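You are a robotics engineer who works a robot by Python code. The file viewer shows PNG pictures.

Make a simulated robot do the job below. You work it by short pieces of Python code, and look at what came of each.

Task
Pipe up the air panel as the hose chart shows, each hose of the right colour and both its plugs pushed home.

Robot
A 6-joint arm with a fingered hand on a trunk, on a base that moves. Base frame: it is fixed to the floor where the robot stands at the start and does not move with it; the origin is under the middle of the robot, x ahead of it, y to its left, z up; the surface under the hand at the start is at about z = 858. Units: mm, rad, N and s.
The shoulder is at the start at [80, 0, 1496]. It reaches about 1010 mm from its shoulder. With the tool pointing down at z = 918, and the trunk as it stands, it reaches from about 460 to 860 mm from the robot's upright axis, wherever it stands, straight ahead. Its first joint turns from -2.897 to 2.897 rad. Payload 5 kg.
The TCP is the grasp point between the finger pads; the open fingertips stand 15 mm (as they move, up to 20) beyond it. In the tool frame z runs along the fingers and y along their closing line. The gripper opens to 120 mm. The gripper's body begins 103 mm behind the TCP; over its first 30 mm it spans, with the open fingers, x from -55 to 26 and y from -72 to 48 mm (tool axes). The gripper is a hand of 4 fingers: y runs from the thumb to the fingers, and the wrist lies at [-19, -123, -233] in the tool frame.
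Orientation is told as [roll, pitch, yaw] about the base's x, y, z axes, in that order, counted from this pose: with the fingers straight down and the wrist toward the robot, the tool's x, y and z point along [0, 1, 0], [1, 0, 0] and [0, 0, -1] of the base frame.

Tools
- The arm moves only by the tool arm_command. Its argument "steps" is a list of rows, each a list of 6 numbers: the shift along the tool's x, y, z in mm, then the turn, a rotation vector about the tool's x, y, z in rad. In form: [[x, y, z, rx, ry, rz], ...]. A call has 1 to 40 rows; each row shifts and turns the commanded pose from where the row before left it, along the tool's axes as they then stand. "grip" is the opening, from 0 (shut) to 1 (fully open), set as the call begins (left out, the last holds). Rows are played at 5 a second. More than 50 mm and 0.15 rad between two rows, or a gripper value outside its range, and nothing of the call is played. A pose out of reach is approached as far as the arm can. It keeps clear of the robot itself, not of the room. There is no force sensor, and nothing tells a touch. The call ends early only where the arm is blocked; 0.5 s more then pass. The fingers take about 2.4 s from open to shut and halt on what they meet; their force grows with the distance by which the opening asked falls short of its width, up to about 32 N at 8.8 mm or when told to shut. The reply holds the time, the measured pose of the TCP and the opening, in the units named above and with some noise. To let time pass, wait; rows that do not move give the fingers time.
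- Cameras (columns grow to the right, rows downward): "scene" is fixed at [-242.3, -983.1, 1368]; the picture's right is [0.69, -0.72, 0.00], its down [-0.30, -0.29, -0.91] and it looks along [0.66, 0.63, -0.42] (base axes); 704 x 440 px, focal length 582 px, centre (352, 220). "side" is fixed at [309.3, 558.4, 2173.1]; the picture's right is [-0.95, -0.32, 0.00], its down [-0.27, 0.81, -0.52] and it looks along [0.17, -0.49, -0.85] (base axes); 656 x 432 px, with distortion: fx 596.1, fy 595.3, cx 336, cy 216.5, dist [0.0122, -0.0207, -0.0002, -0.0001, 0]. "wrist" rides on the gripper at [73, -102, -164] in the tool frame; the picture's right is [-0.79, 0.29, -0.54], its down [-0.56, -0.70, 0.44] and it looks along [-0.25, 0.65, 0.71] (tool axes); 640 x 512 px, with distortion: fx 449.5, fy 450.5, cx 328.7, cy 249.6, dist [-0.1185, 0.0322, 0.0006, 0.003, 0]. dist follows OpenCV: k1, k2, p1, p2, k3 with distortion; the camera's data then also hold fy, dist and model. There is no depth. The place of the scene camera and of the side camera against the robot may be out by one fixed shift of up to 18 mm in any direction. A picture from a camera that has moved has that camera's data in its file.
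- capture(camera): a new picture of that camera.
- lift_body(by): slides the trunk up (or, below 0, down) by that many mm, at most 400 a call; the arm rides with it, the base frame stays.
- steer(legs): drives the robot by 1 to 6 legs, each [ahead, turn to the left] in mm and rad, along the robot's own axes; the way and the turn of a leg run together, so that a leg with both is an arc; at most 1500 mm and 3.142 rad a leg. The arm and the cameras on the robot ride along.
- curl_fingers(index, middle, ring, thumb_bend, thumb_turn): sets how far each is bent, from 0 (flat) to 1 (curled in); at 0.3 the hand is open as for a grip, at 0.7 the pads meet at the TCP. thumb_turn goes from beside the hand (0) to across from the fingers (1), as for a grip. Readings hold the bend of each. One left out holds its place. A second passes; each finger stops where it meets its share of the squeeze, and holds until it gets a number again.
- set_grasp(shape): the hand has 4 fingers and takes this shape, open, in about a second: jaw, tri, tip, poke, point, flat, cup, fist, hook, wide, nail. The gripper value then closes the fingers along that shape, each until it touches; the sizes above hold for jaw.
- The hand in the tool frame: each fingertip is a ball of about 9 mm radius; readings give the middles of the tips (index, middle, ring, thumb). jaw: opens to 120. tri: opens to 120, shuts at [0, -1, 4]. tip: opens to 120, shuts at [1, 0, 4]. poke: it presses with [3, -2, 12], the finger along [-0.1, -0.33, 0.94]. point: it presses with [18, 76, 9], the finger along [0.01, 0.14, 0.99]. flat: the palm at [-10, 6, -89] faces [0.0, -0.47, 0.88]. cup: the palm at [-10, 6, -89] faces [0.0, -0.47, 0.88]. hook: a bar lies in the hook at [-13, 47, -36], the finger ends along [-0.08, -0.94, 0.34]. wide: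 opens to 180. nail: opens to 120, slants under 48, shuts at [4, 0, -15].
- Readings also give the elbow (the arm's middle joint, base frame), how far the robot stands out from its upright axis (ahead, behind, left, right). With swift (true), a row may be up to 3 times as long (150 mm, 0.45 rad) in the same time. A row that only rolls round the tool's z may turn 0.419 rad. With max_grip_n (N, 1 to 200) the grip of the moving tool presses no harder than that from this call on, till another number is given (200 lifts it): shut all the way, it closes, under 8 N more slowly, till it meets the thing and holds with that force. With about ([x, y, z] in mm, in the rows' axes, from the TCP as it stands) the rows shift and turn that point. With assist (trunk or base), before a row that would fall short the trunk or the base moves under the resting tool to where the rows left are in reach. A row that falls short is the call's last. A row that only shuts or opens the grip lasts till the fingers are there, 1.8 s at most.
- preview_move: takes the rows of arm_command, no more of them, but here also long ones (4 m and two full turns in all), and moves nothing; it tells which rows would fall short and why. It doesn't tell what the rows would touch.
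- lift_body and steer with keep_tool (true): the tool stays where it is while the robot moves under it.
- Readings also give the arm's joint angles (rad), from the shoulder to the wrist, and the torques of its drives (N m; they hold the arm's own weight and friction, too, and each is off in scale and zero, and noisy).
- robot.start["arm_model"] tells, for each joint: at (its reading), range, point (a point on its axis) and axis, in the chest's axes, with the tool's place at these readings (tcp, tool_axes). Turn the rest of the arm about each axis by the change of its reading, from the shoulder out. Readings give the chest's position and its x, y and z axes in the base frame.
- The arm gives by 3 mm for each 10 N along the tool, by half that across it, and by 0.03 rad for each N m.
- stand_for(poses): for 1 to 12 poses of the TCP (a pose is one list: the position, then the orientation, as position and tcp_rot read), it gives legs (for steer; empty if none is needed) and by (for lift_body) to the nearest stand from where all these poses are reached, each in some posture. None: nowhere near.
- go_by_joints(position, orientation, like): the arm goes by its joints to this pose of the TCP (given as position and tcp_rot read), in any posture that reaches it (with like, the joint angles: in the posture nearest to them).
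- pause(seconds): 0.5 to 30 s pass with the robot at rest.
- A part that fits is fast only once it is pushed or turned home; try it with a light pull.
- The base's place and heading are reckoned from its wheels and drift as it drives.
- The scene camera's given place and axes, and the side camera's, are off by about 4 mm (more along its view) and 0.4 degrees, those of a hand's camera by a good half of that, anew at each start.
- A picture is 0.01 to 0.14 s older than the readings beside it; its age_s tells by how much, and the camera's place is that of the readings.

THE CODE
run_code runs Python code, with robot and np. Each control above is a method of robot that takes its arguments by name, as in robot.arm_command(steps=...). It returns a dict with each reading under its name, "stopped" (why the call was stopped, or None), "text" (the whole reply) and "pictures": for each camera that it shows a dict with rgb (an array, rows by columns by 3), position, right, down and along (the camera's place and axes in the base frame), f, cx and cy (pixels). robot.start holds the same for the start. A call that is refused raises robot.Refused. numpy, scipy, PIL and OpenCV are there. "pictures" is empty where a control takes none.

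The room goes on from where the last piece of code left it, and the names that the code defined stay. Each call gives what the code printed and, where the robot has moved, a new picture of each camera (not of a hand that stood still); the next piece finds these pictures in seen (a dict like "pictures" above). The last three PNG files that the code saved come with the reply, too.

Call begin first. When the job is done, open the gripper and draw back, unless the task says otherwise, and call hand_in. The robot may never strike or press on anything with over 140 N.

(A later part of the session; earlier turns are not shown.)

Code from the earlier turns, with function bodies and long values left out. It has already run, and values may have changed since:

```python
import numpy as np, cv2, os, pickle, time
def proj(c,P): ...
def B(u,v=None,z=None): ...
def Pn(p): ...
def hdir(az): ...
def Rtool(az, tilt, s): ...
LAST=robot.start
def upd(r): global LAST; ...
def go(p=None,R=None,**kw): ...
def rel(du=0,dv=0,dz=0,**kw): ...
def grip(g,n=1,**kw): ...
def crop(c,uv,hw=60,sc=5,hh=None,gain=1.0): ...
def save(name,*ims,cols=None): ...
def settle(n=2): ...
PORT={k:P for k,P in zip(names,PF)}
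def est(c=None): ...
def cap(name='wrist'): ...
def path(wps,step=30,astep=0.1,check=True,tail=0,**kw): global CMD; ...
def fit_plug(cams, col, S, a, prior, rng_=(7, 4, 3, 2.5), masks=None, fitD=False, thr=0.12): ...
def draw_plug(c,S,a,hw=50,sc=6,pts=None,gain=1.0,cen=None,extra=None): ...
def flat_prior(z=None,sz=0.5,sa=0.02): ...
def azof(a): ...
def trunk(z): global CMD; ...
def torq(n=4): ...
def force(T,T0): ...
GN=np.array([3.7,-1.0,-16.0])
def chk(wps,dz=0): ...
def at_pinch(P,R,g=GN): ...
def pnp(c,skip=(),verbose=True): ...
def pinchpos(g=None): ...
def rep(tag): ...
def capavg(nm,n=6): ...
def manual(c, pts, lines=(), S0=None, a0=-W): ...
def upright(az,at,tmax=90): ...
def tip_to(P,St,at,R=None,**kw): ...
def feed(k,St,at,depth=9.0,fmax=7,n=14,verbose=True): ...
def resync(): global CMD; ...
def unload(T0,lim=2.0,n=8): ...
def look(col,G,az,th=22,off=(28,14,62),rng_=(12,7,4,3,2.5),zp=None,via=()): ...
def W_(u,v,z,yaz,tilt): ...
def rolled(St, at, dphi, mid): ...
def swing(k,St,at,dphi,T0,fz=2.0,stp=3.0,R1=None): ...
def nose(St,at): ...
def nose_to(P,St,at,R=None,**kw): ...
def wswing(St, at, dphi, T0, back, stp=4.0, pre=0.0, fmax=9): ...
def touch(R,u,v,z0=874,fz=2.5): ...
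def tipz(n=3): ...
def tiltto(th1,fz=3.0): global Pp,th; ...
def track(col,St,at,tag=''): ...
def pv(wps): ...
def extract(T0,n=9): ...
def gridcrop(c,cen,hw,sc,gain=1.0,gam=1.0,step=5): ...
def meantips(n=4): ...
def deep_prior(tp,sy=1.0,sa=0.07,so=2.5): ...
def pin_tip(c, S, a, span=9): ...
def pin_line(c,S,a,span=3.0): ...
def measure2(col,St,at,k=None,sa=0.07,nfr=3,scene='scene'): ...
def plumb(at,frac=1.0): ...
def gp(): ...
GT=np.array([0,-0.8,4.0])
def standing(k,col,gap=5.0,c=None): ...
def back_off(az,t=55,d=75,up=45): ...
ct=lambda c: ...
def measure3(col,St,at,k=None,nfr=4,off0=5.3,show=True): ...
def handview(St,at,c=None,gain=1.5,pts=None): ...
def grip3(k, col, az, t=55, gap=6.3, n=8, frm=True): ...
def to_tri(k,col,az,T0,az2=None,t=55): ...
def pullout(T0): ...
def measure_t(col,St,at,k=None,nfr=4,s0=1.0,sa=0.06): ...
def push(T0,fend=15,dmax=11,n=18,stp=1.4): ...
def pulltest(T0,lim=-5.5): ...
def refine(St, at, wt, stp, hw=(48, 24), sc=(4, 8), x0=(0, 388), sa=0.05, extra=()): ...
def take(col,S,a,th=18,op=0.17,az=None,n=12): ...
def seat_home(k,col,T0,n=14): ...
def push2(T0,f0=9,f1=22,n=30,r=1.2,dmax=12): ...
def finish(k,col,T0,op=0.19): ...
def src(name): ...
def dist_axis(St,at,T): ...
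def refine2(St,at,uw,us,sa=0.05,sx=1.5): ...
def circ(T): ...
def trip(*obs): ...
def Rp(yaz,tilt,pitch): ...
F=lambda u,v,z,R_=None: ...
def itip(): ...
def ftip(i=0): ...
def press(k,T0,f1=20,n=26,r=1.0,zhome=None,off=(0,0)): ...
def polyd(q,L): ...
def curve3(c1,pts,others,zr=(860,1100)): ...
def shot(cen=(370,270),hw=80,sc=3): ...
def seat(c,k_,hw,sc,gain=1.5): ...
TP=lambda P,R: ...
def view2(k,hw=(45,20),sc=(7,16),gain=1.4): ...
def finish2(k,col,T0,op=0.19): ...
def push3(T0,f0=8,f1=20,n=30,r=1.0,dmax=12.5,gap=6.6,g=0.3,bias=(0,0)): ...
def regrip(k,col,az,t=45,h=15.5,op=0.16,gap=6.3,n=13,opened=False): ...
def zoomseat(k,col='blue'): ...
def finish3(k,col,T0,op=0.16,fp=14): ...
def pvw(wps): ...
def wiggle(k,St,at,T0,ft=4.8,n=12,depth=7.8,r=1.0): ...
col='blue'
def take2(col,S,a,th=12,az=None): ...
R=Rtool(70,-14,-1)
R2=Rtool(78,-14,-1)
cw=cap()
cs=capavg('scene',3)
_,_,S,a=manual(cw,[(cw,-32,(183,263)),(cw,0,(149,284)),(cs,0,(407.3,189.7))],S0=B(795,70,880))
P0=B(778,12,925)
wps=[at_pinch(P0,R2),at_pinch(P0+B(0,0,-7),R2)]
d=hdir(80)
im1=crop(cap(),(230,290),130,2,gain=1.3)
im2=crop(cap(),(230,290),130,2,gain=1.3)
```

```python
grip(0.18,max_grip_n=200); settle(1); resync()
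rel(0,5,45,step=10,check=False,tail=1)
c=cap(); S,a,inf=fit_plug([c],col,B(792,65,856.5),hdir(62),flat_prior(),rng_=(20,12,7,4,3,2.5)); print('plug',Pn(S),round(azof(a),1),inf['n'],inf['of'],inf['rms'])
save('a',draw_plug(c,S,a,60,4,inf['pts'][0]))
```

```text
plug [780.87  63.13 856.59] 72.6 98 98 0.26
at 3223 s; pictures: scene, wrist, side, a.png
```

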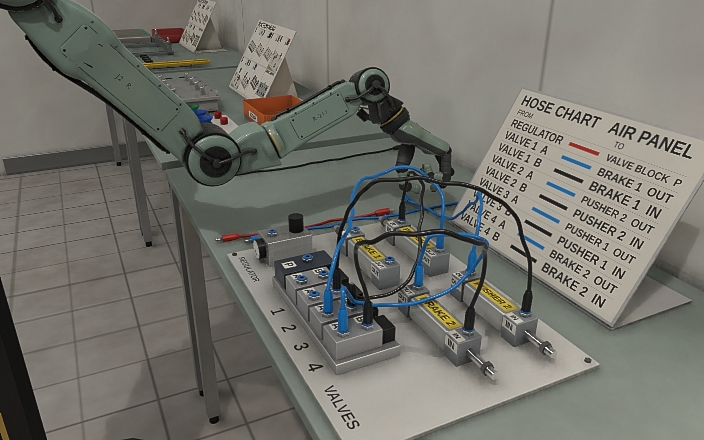

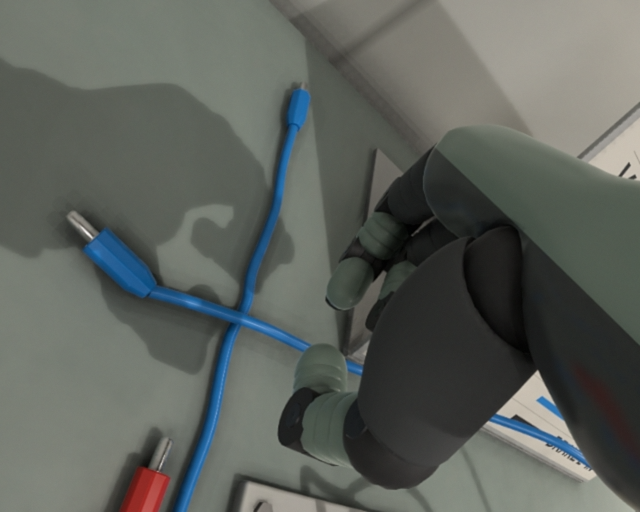

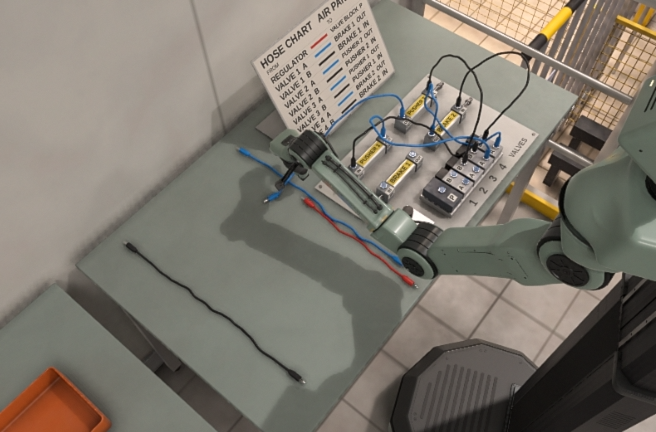

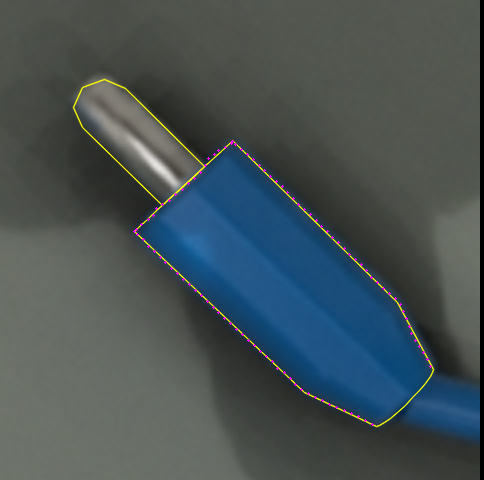

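```python
S,a,im,c=look(col,S-a*13,azof(a),th=16)
St,at,ims=take2(col,S,a,th=16); save('a',im,*ims); print('elbow',Pn(np.array(LAST['elbow'])))
```

```text
sim err 0.0 margin 0.63 jump 0.08 [ 0.38  0.49  1.35  0.06 -1.14  0.36]
plug [779.95  63.01 856.58] 73.3 71 71 0.22
down: pinch-plug [ 0.53 -0.01  2.91] F [0.15 0.65 4.24]
w 9.6 F [-0.16  0.14  2.32]
 t3241.3 n54 rms0.27 S [16.93 -2.19 -5.44] phi 18.7 yaw -1.4 grip 15.0 off [-1.96 -0.48  5.74] w 6.4
elbow [ 302.89   18.94 1011.8 ]
at 3241 s; pictures: scene, wrist, side, a.png
```

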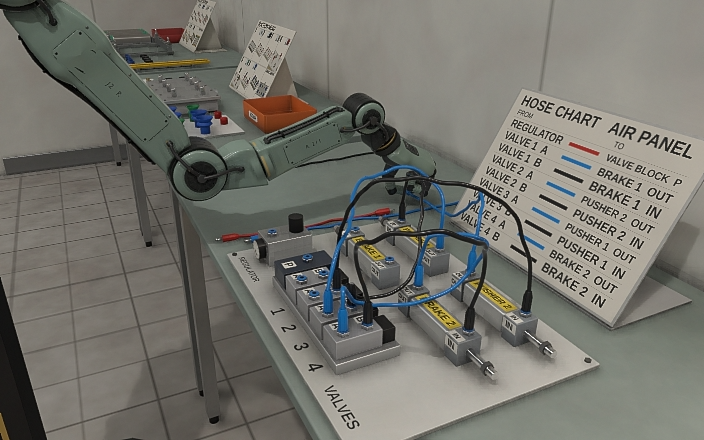

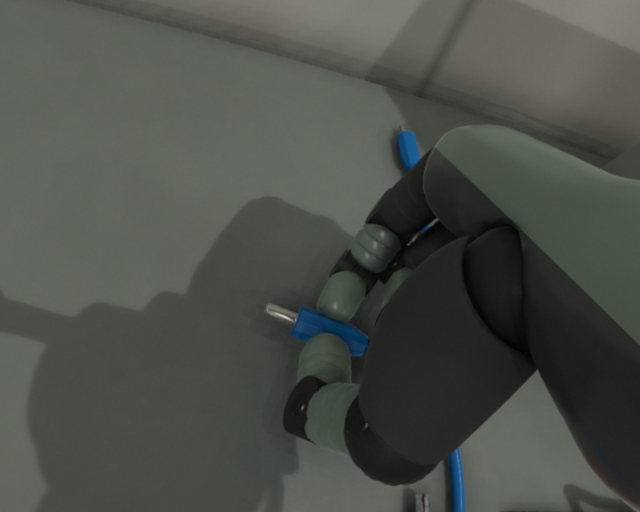

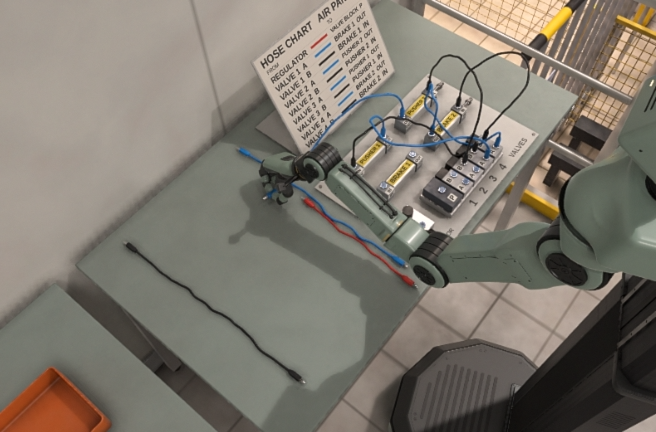

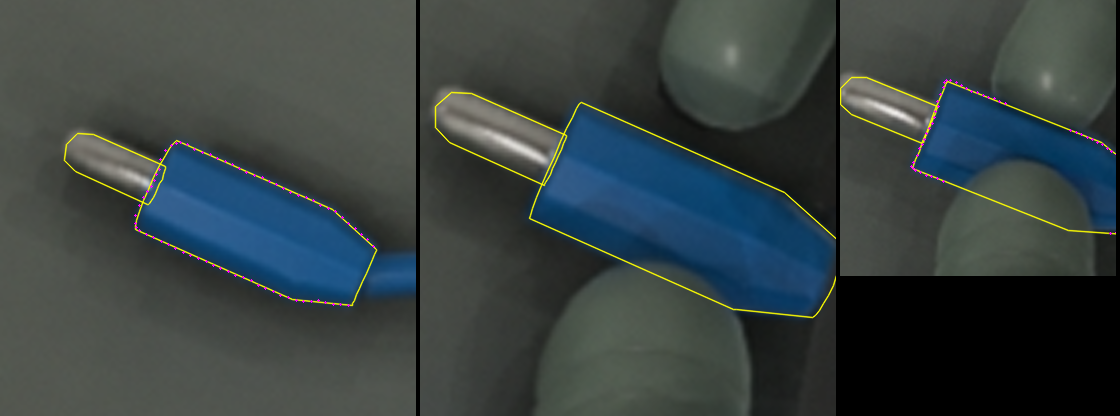

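```python
path([W_(740,50,930,-12,-15)],step=12,astep=0.06)
St,at,im=track(col,St,at); ims=[im]
trunk(1490)
wl=[W_(670,60,975,-3,-10),W_(590,50,1000,5,15),W_(545,20,1005,5,45),W_(545,-30,1000,3,70)]
print(chk(wl)); pvw(wl)
for w in wl:
    path([w],step=18,astep=0.09,tail=1); St,at,im=track(col,St,at); ims.append(im)
    if LAST['gripper_width']<3: break
save('a',*ims)
```

```text
t3243.0 n53 rms0.34 S [16.71 -2.34 -5.05] phi 21.8 yaw -1.6 grip 15.7 off [-1.72 -0.24  4.28] w 6.3
sim err 0.0 margin 0.56 jump 0.13 [-0.02 -0.04  1.77 -1.22 -1.28 -0.05]
True
 t3247.7 n52 rms0.37 S [17.92 -2.9  -6.99] phi 16.4 yaw -3.2 grip 15.4 off [-1.32 -0.08  4.49] w 6.9
 t3249.6 n50 rms0.42 S [16.57 -1.64 -5.24] phi 13.4 yaw -1.5 grip 13.9 off [-1.66 -0.37  6.91] w 5.5
 t3251.4 n49 rms0.57 S [16.78 -2.26 -4.9 ] phi 15.4 yaw -1.5 grip 14.4 off [-1.79 -0.34  6.44] w 5.6
 t3252.9 n49 rms0.50 S [16.73 -2.29 -4.71] phi 15.9 yaw -1.4 grip 14.4 off [-1.86 -0.39  6.5 ] w 5.6
at 3253 s; pictures: scene, wrist, side, a.png
```

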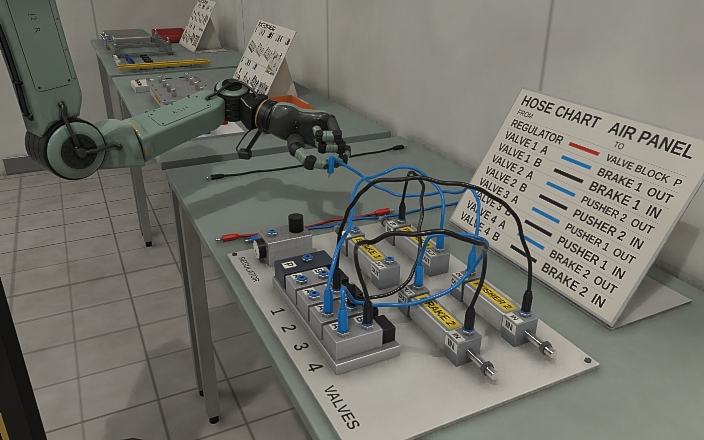

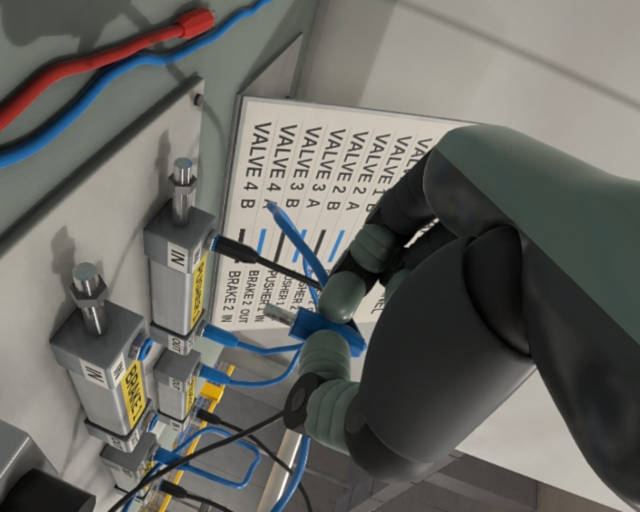

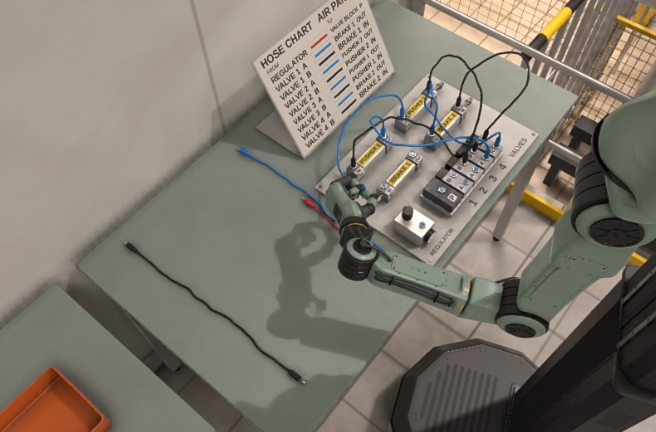

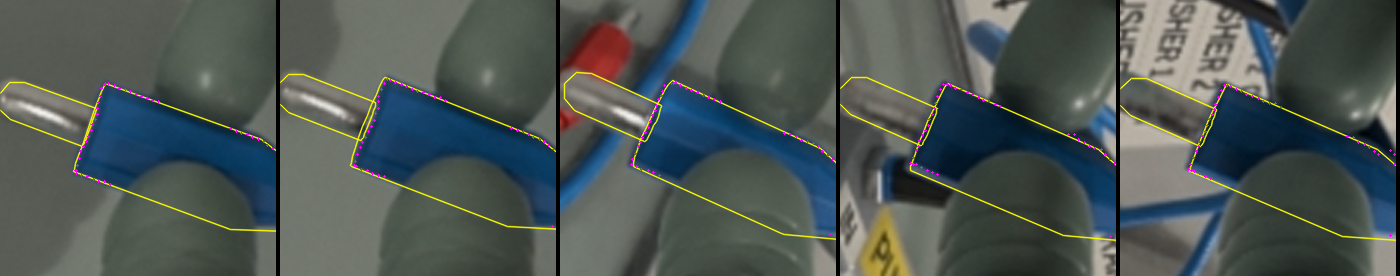

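```python
k='B1IN'; az=-90
R=upright(az,at,84)
wps=[TP(PORT[k]+[0,0,45],R)]
assert chk(wps); path(wps,step=15,astep=0.07,tail=1)
St,at,im0=track(col,St,at)
tip_to(PORT[k]+[0,0,16],St,at,step=10,tail=2)
St,at,S,a,ims=measure3(col,St,at,k=k); save('a',im0,*ims)
```

```text
sim err 0.0 margin 0.78 jump 0.06 [ 0.22 -0.06  1.68 -1.3  -1.06  0.01]
 t3254.7 n48 rms0.59 S [16.3  -2.61 -6.64] phi 7.5 yaw -1.7 grip 12.9 off [-0.93 -0.63  6.95] w 5.6
m3 n48 rms0.56 lineq64(0.0) res[ 0.1 -0.1  0.7  0.4] S [16.41 -2.77 -7.  ] phi 7.8 yaw -1.1 grip 13.0 off [-0.91 -0.91  6.5 ] w 5.6
   tip-port [-0.19  0.79 13.51] axis [-0.    0.14 -0.99] moved [ 0.   -0.01 -0.06]
at 3256 s; pictures: scene, wrist, side, a.png
```

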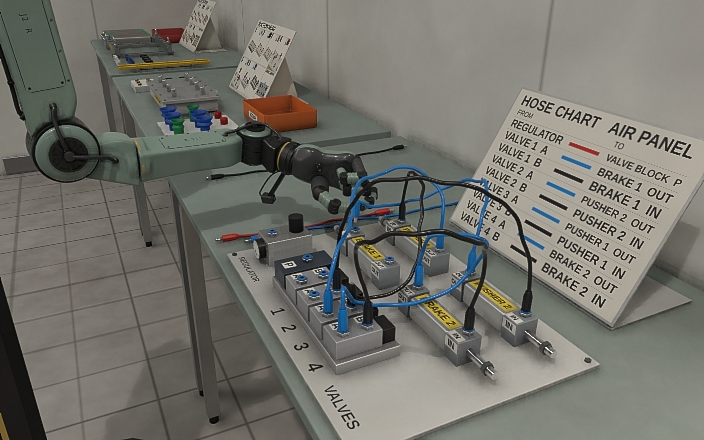

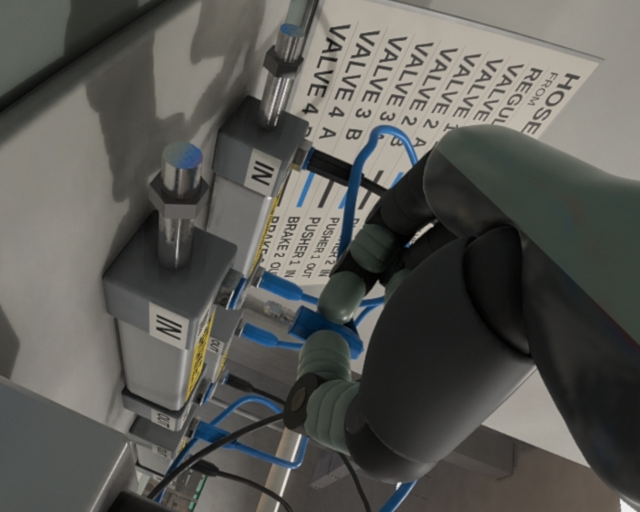

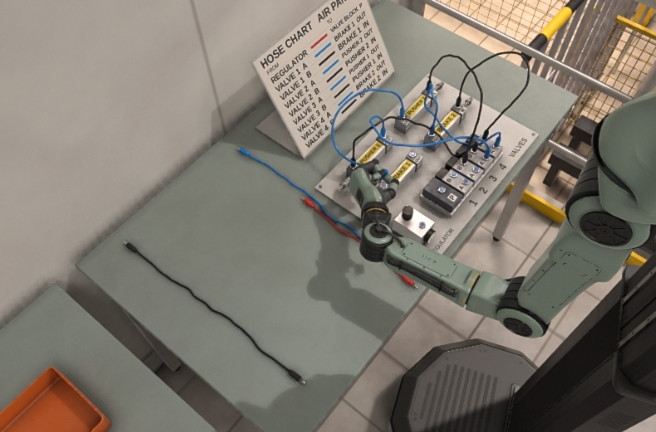

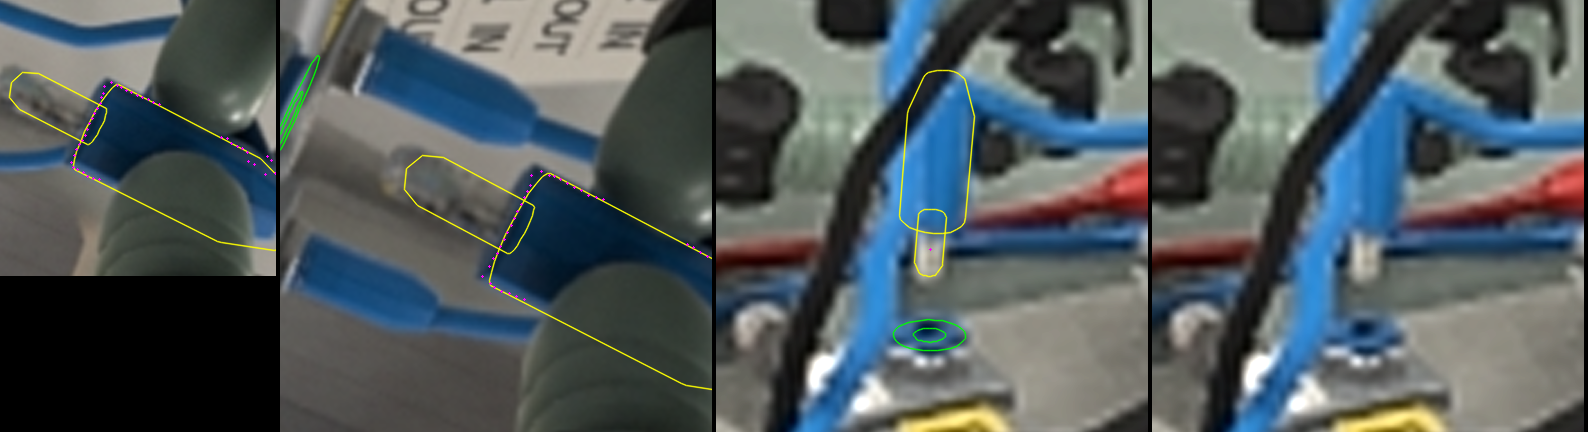

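```python
St=St+at*1.2
tip_to(PORT[k]+[0,0,4.5],St,at,plumb(at,.75),step=5,astep=0.04,tail=2,check=False)
St,at,S,a,ims=measure3(col,St,at,k=k); save('a',*ims)
p,R=est(); print('cam',Pn(p+R@np.array([73,-102,-164.])))
```

```text
m3 n47 rms0.63 lineq29(2.4) res[-0.4 -0.9  0.2 -1.2] S [17.42 -4.5  -9.87] phi -0.8 yaw -5.8 grip 13.1 off [-0.09 -1.56  5.58] w 5.4
   tip-port [-2.63  4.57  5.35] axis [-0.08  0.18 -0.98] moved [-2.94  4.94 -0.36]
cam [451.98  28.22 894.79]
at 3257 s; pictures: scene, wrist, side, a.png
```

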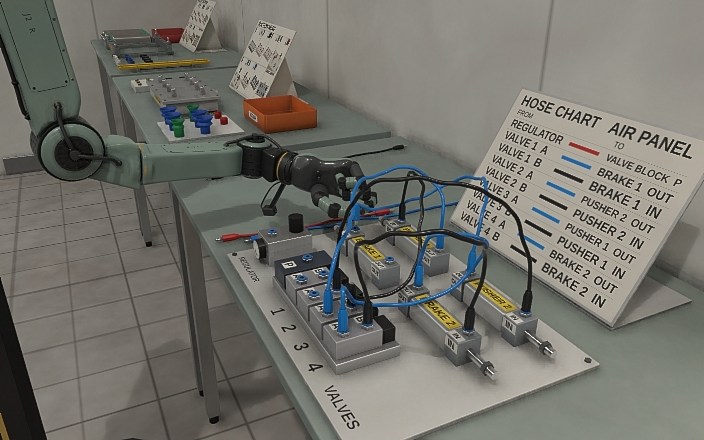

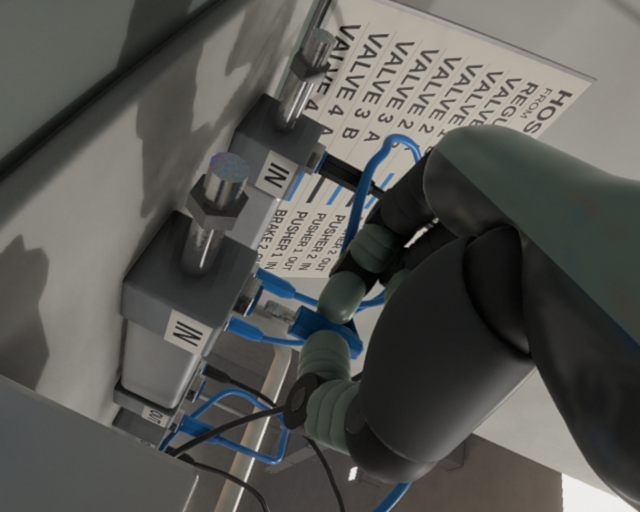

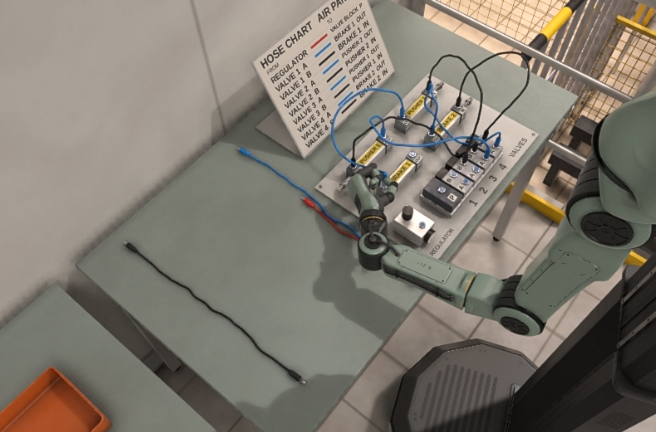

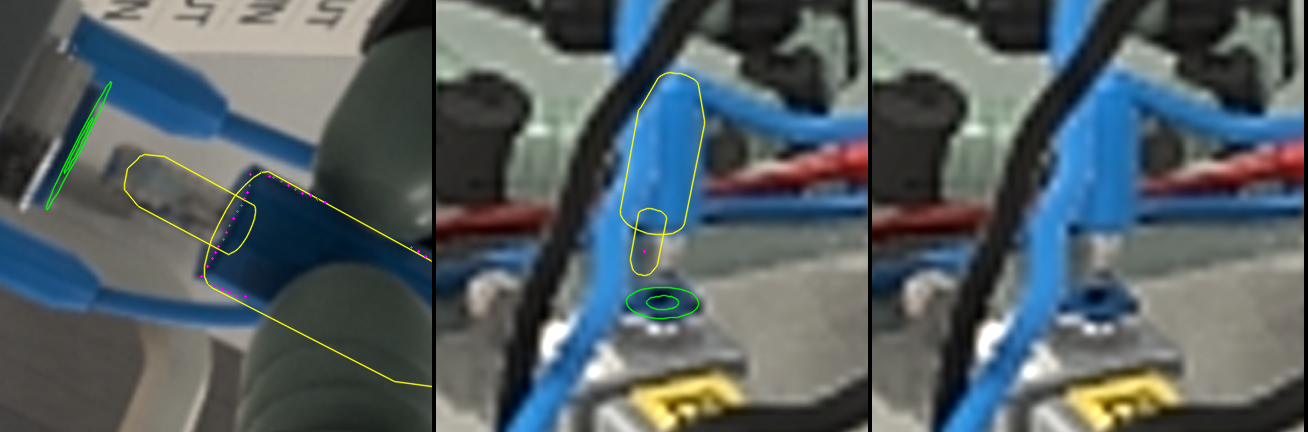

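```python
cw=capavg('wrist',2); cs=capavg('scene',5)
save('a',gridcrop(cw,(295,322),45,8,step=10,gain=1.7,gam=0.8),gridcrop(cs,proj(cs,PORT[k]+[0,0,22])[0],20,18,step=5,gain=1.3))
print(proj(cs,PORT[k]))
```

```text
[[354.97 228.15]]
at 3257 s; pictures: a.png
```

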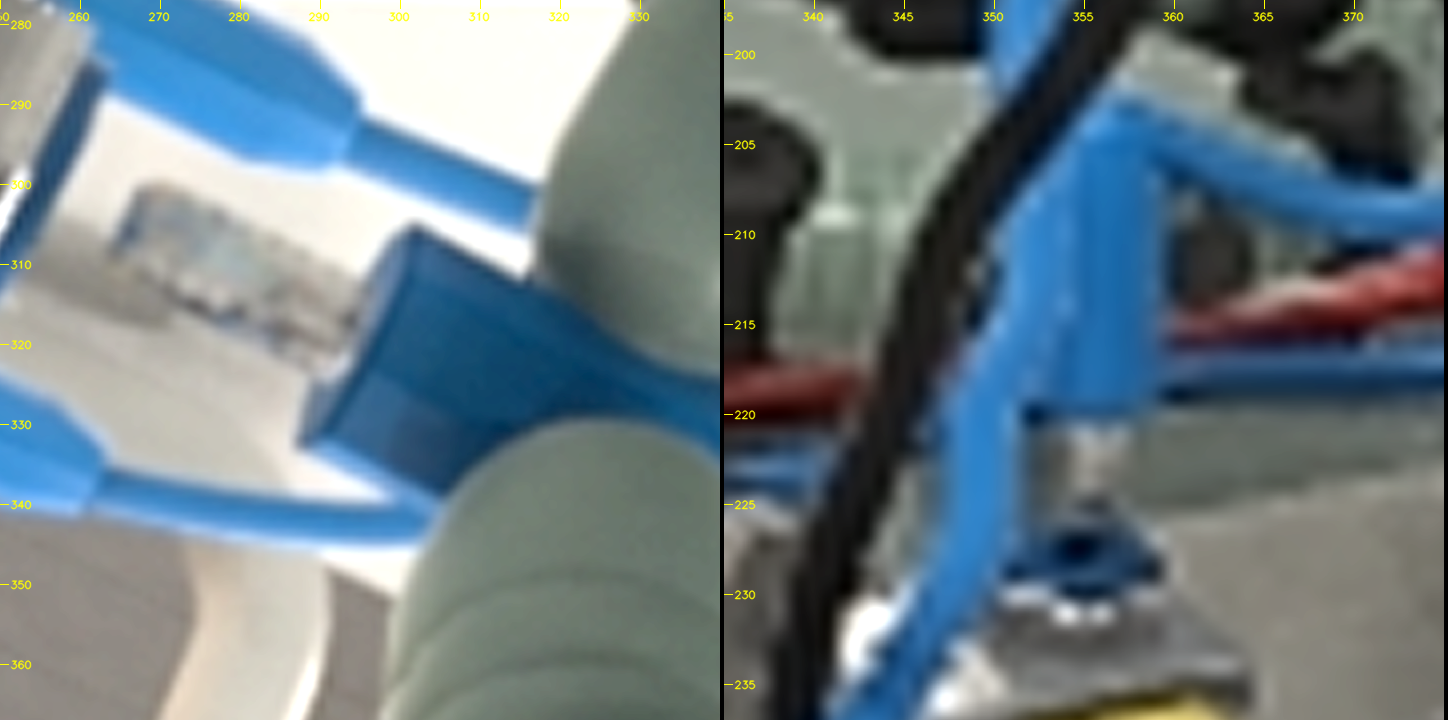

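```python
cwp=pnp(cw); p,_=cwp['est']
St,at,S,a=manual(cwp,[(cwp,15.2,(266,304.8)),(cs,15.2,(355.4,225.8)),(cs,-32,(356.3,203.0)),(cwp,0,(295.3,318.8)),(cs,0,(355.6,219.3))],[(cwp,(330,335.5))],S0=p)
print('tip-port',Pn(S+a*14-PORT[k]),'axis',Pn(a))
tip_to(PORT[k]+[0,0,3.5],St,at,plumb(at,.6),step=5,astep=0.04,tail=2,check=False)
save('a',*view2(k))
```

```text
pnp: none
res [-1.  -0.6 -0.1  0.8  0.3  0.3  1.2  0.7  0.1 -0.1  0. ]
manual S [17.21 -2.28 -6.53] phi 8.3 yaw -3.1 grip 13.9 off [-0.98  0.08  6.73] w 5.4
tip-port [ 0.28 -0.93  4.77] axis [-0.03  0.03 -1.  ]
tip-port [ 0.62 -0.27  3.61] axis [-0.01  0.01 -1.  ]
at 3258 s; pictures: scene, wrist, side, a.png
```

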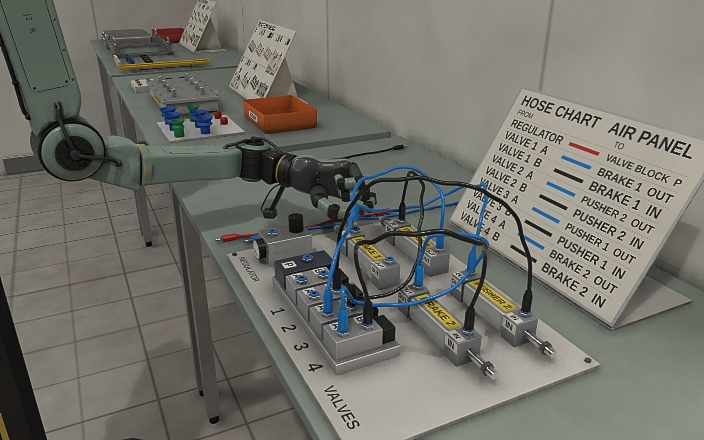

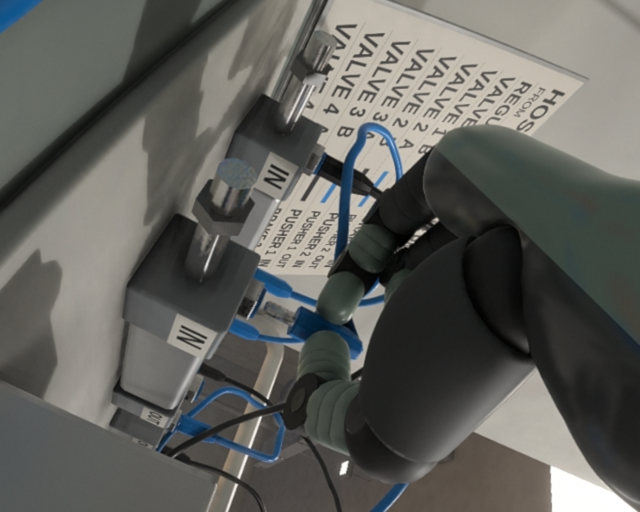

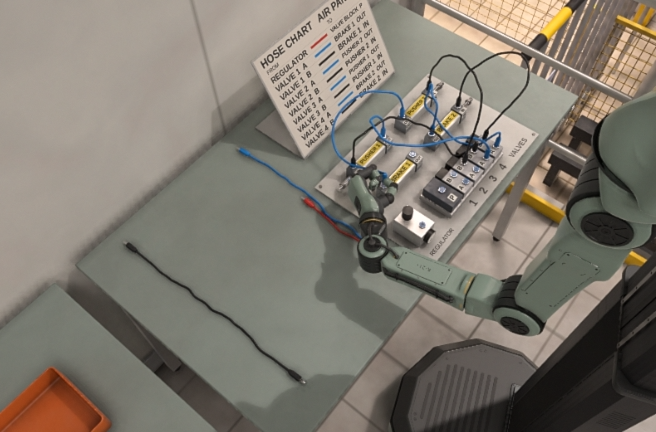

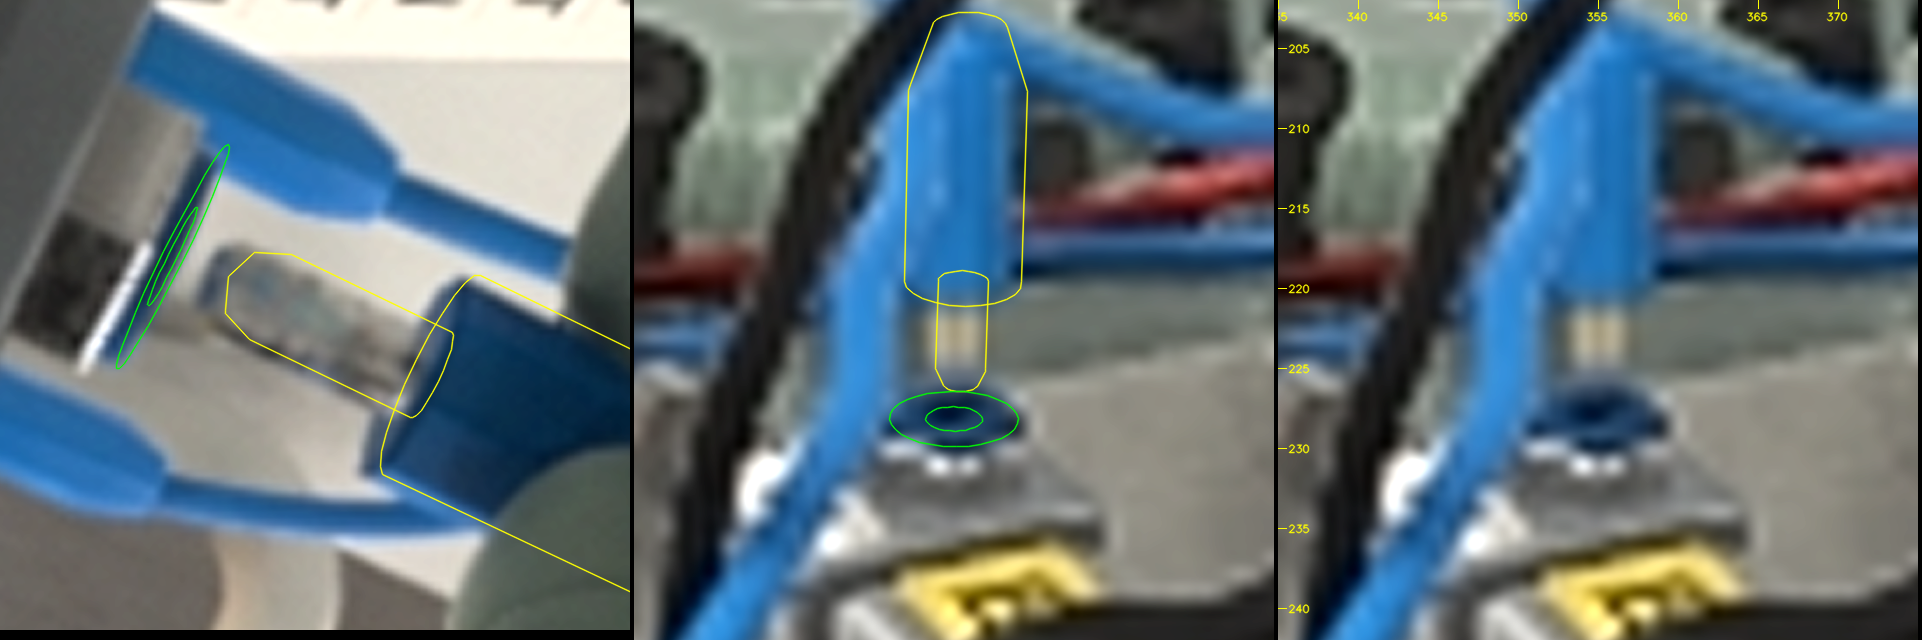

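```python
St=St+at*0.4
z,f,T0=feed(k,St,at,depth=7.8,fmax=5.5)
if z>-7.0: z=wiggle(k,St,at,T0)
save('a',*view2(k))
```

```text
feed z:F 1.9:-0.1 -0.3:0.3 -0.8:0.7 -3.0:0.7 -4.0:2.8 -5.7:4.9 -7.5:2.7 -8.0:4.2 last F [0.19 0.55 4.23] xy [0.26 0.22]
tip-port [ 0.2   0.62 -8.02] axis [-0.01  0.01 -1.  ]
at 3270 s; pictures: scene, wrist, side, a.png
```

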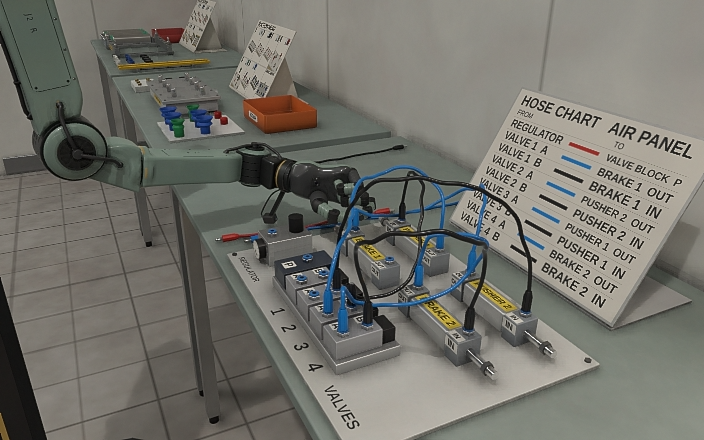

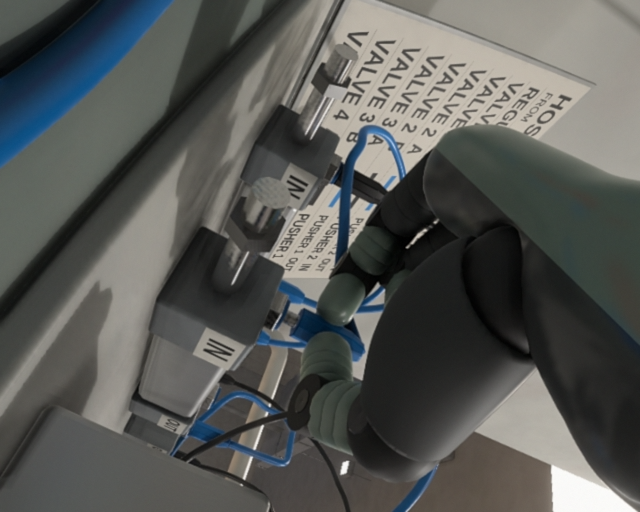

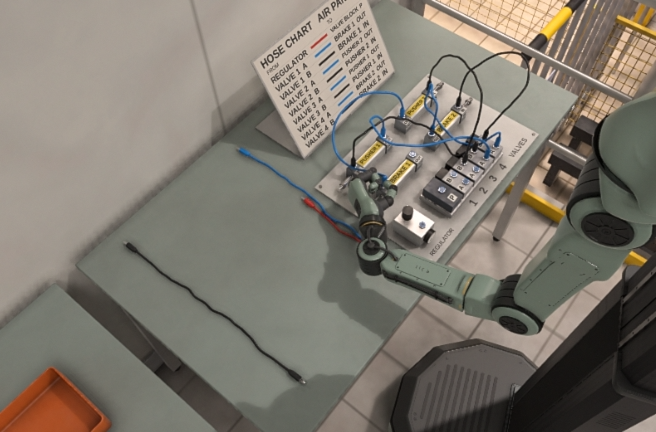

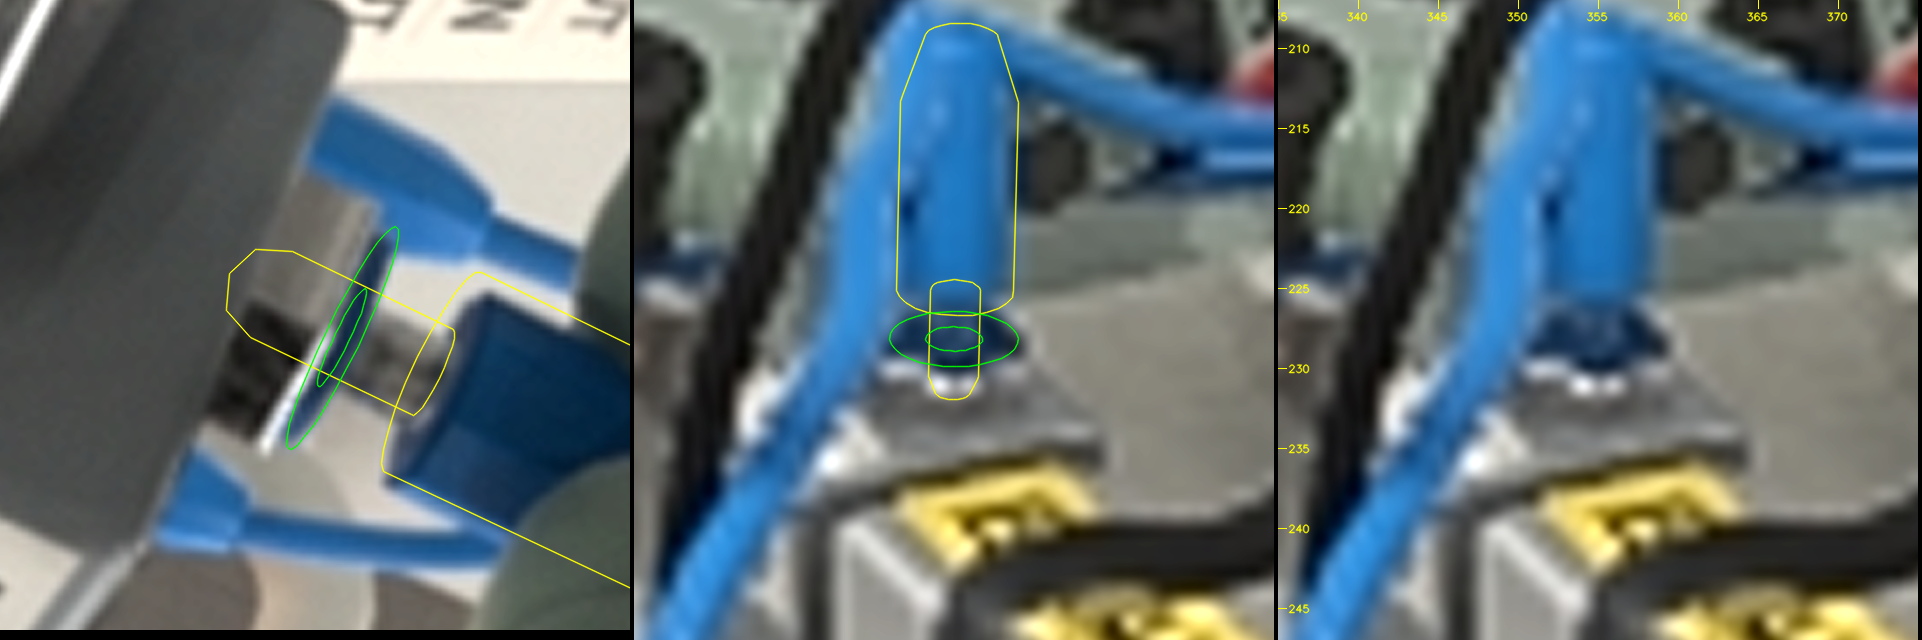

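```python
rel(dz=-1.2,check=False); print(force(torq(2),T0))
unload(T0); grip(0.2,max_grip_n=200); settle(1); back_off(az)
upd(robot.set_grasp(shape='tri')); grip(0.2,max_grip_n=200)
cw=cap(); cs=capavg('scene',3); sd=capavg('side',3)
save('a',gridcrop(cs,(400,205),80,5,step=10),gridcrop(sd,(370,150),66,6,step=10))
```

```text
[1.3  0.16 4.48]
at 3281 s; pictures: scene, wrist, side, a.png
```

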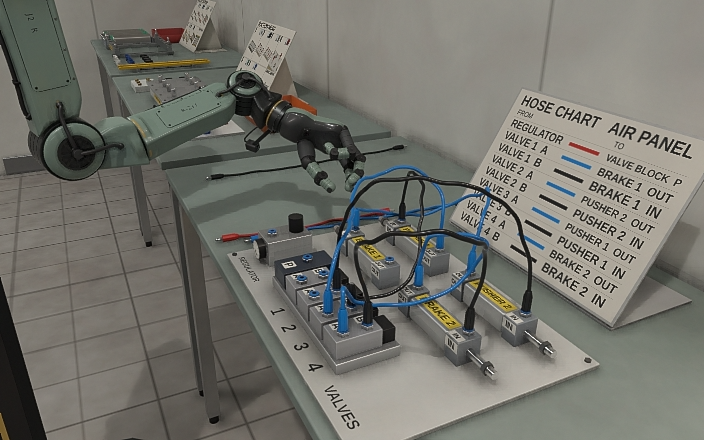

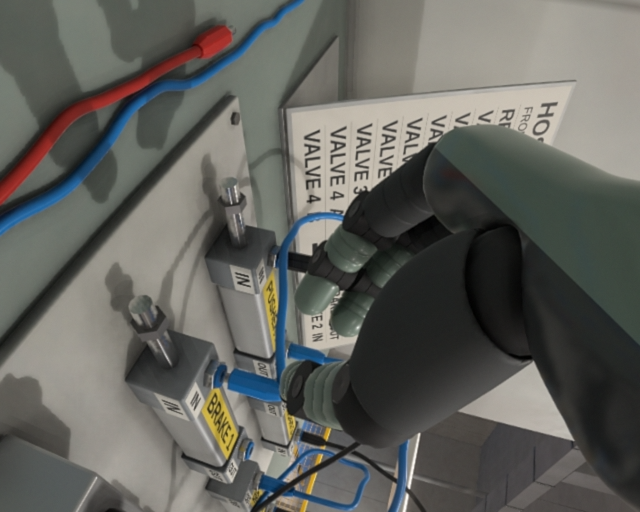

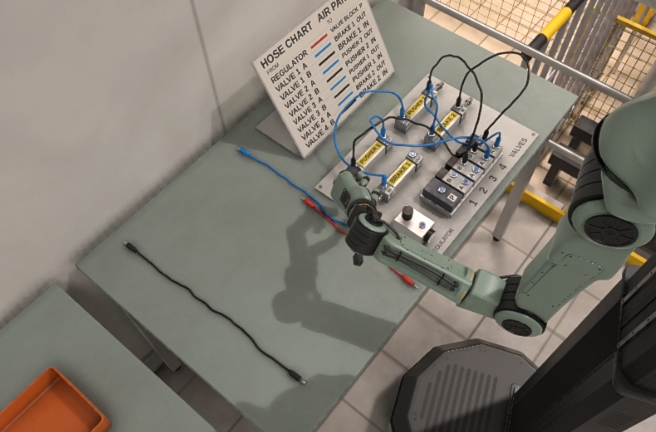

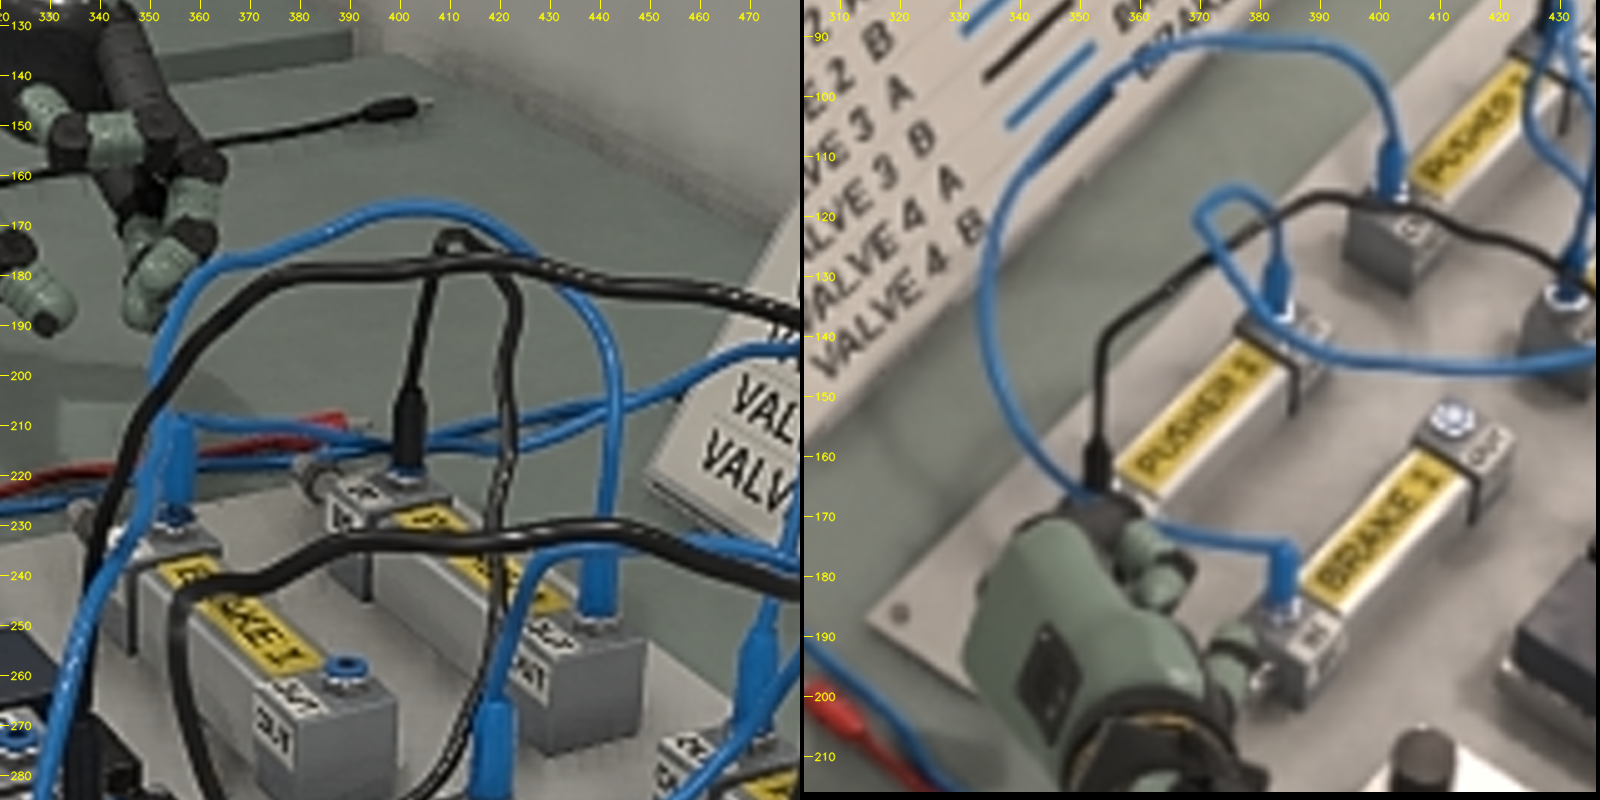

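```python
R=Rtool(-90,55,1); P=PORT[k]+[0,0,6.8+12.5]
go(P-hdir(az)*50+[0,0,6]-R@GT,R,step=12,astep=0.09)
go(P-hdir(az)*32+[0,0,-5]-R@GT,R,step=8,tail=1); i1=crop(cap(),(310,320),90,3,gain=1.3)
go(P-hdir(az)*14+[0,0,-5]-R@GT,R,step=5,tail=1); i2=crop(cap(),(310,320),90,3,gain=1.3)
go(P+[0,0,-3]-R@GT,R,step=5,tail=1); i3=crop(cap(),(310,320),90,3,gain=1.3)
cs=capavg('scene',3); save('a',i1,i2,i3); save('b',gridcrop(cs,(365,205),40,10,step=10))
```

```text
at 3286 s; pictures: scene, wrist, side, a.png, b.png
```

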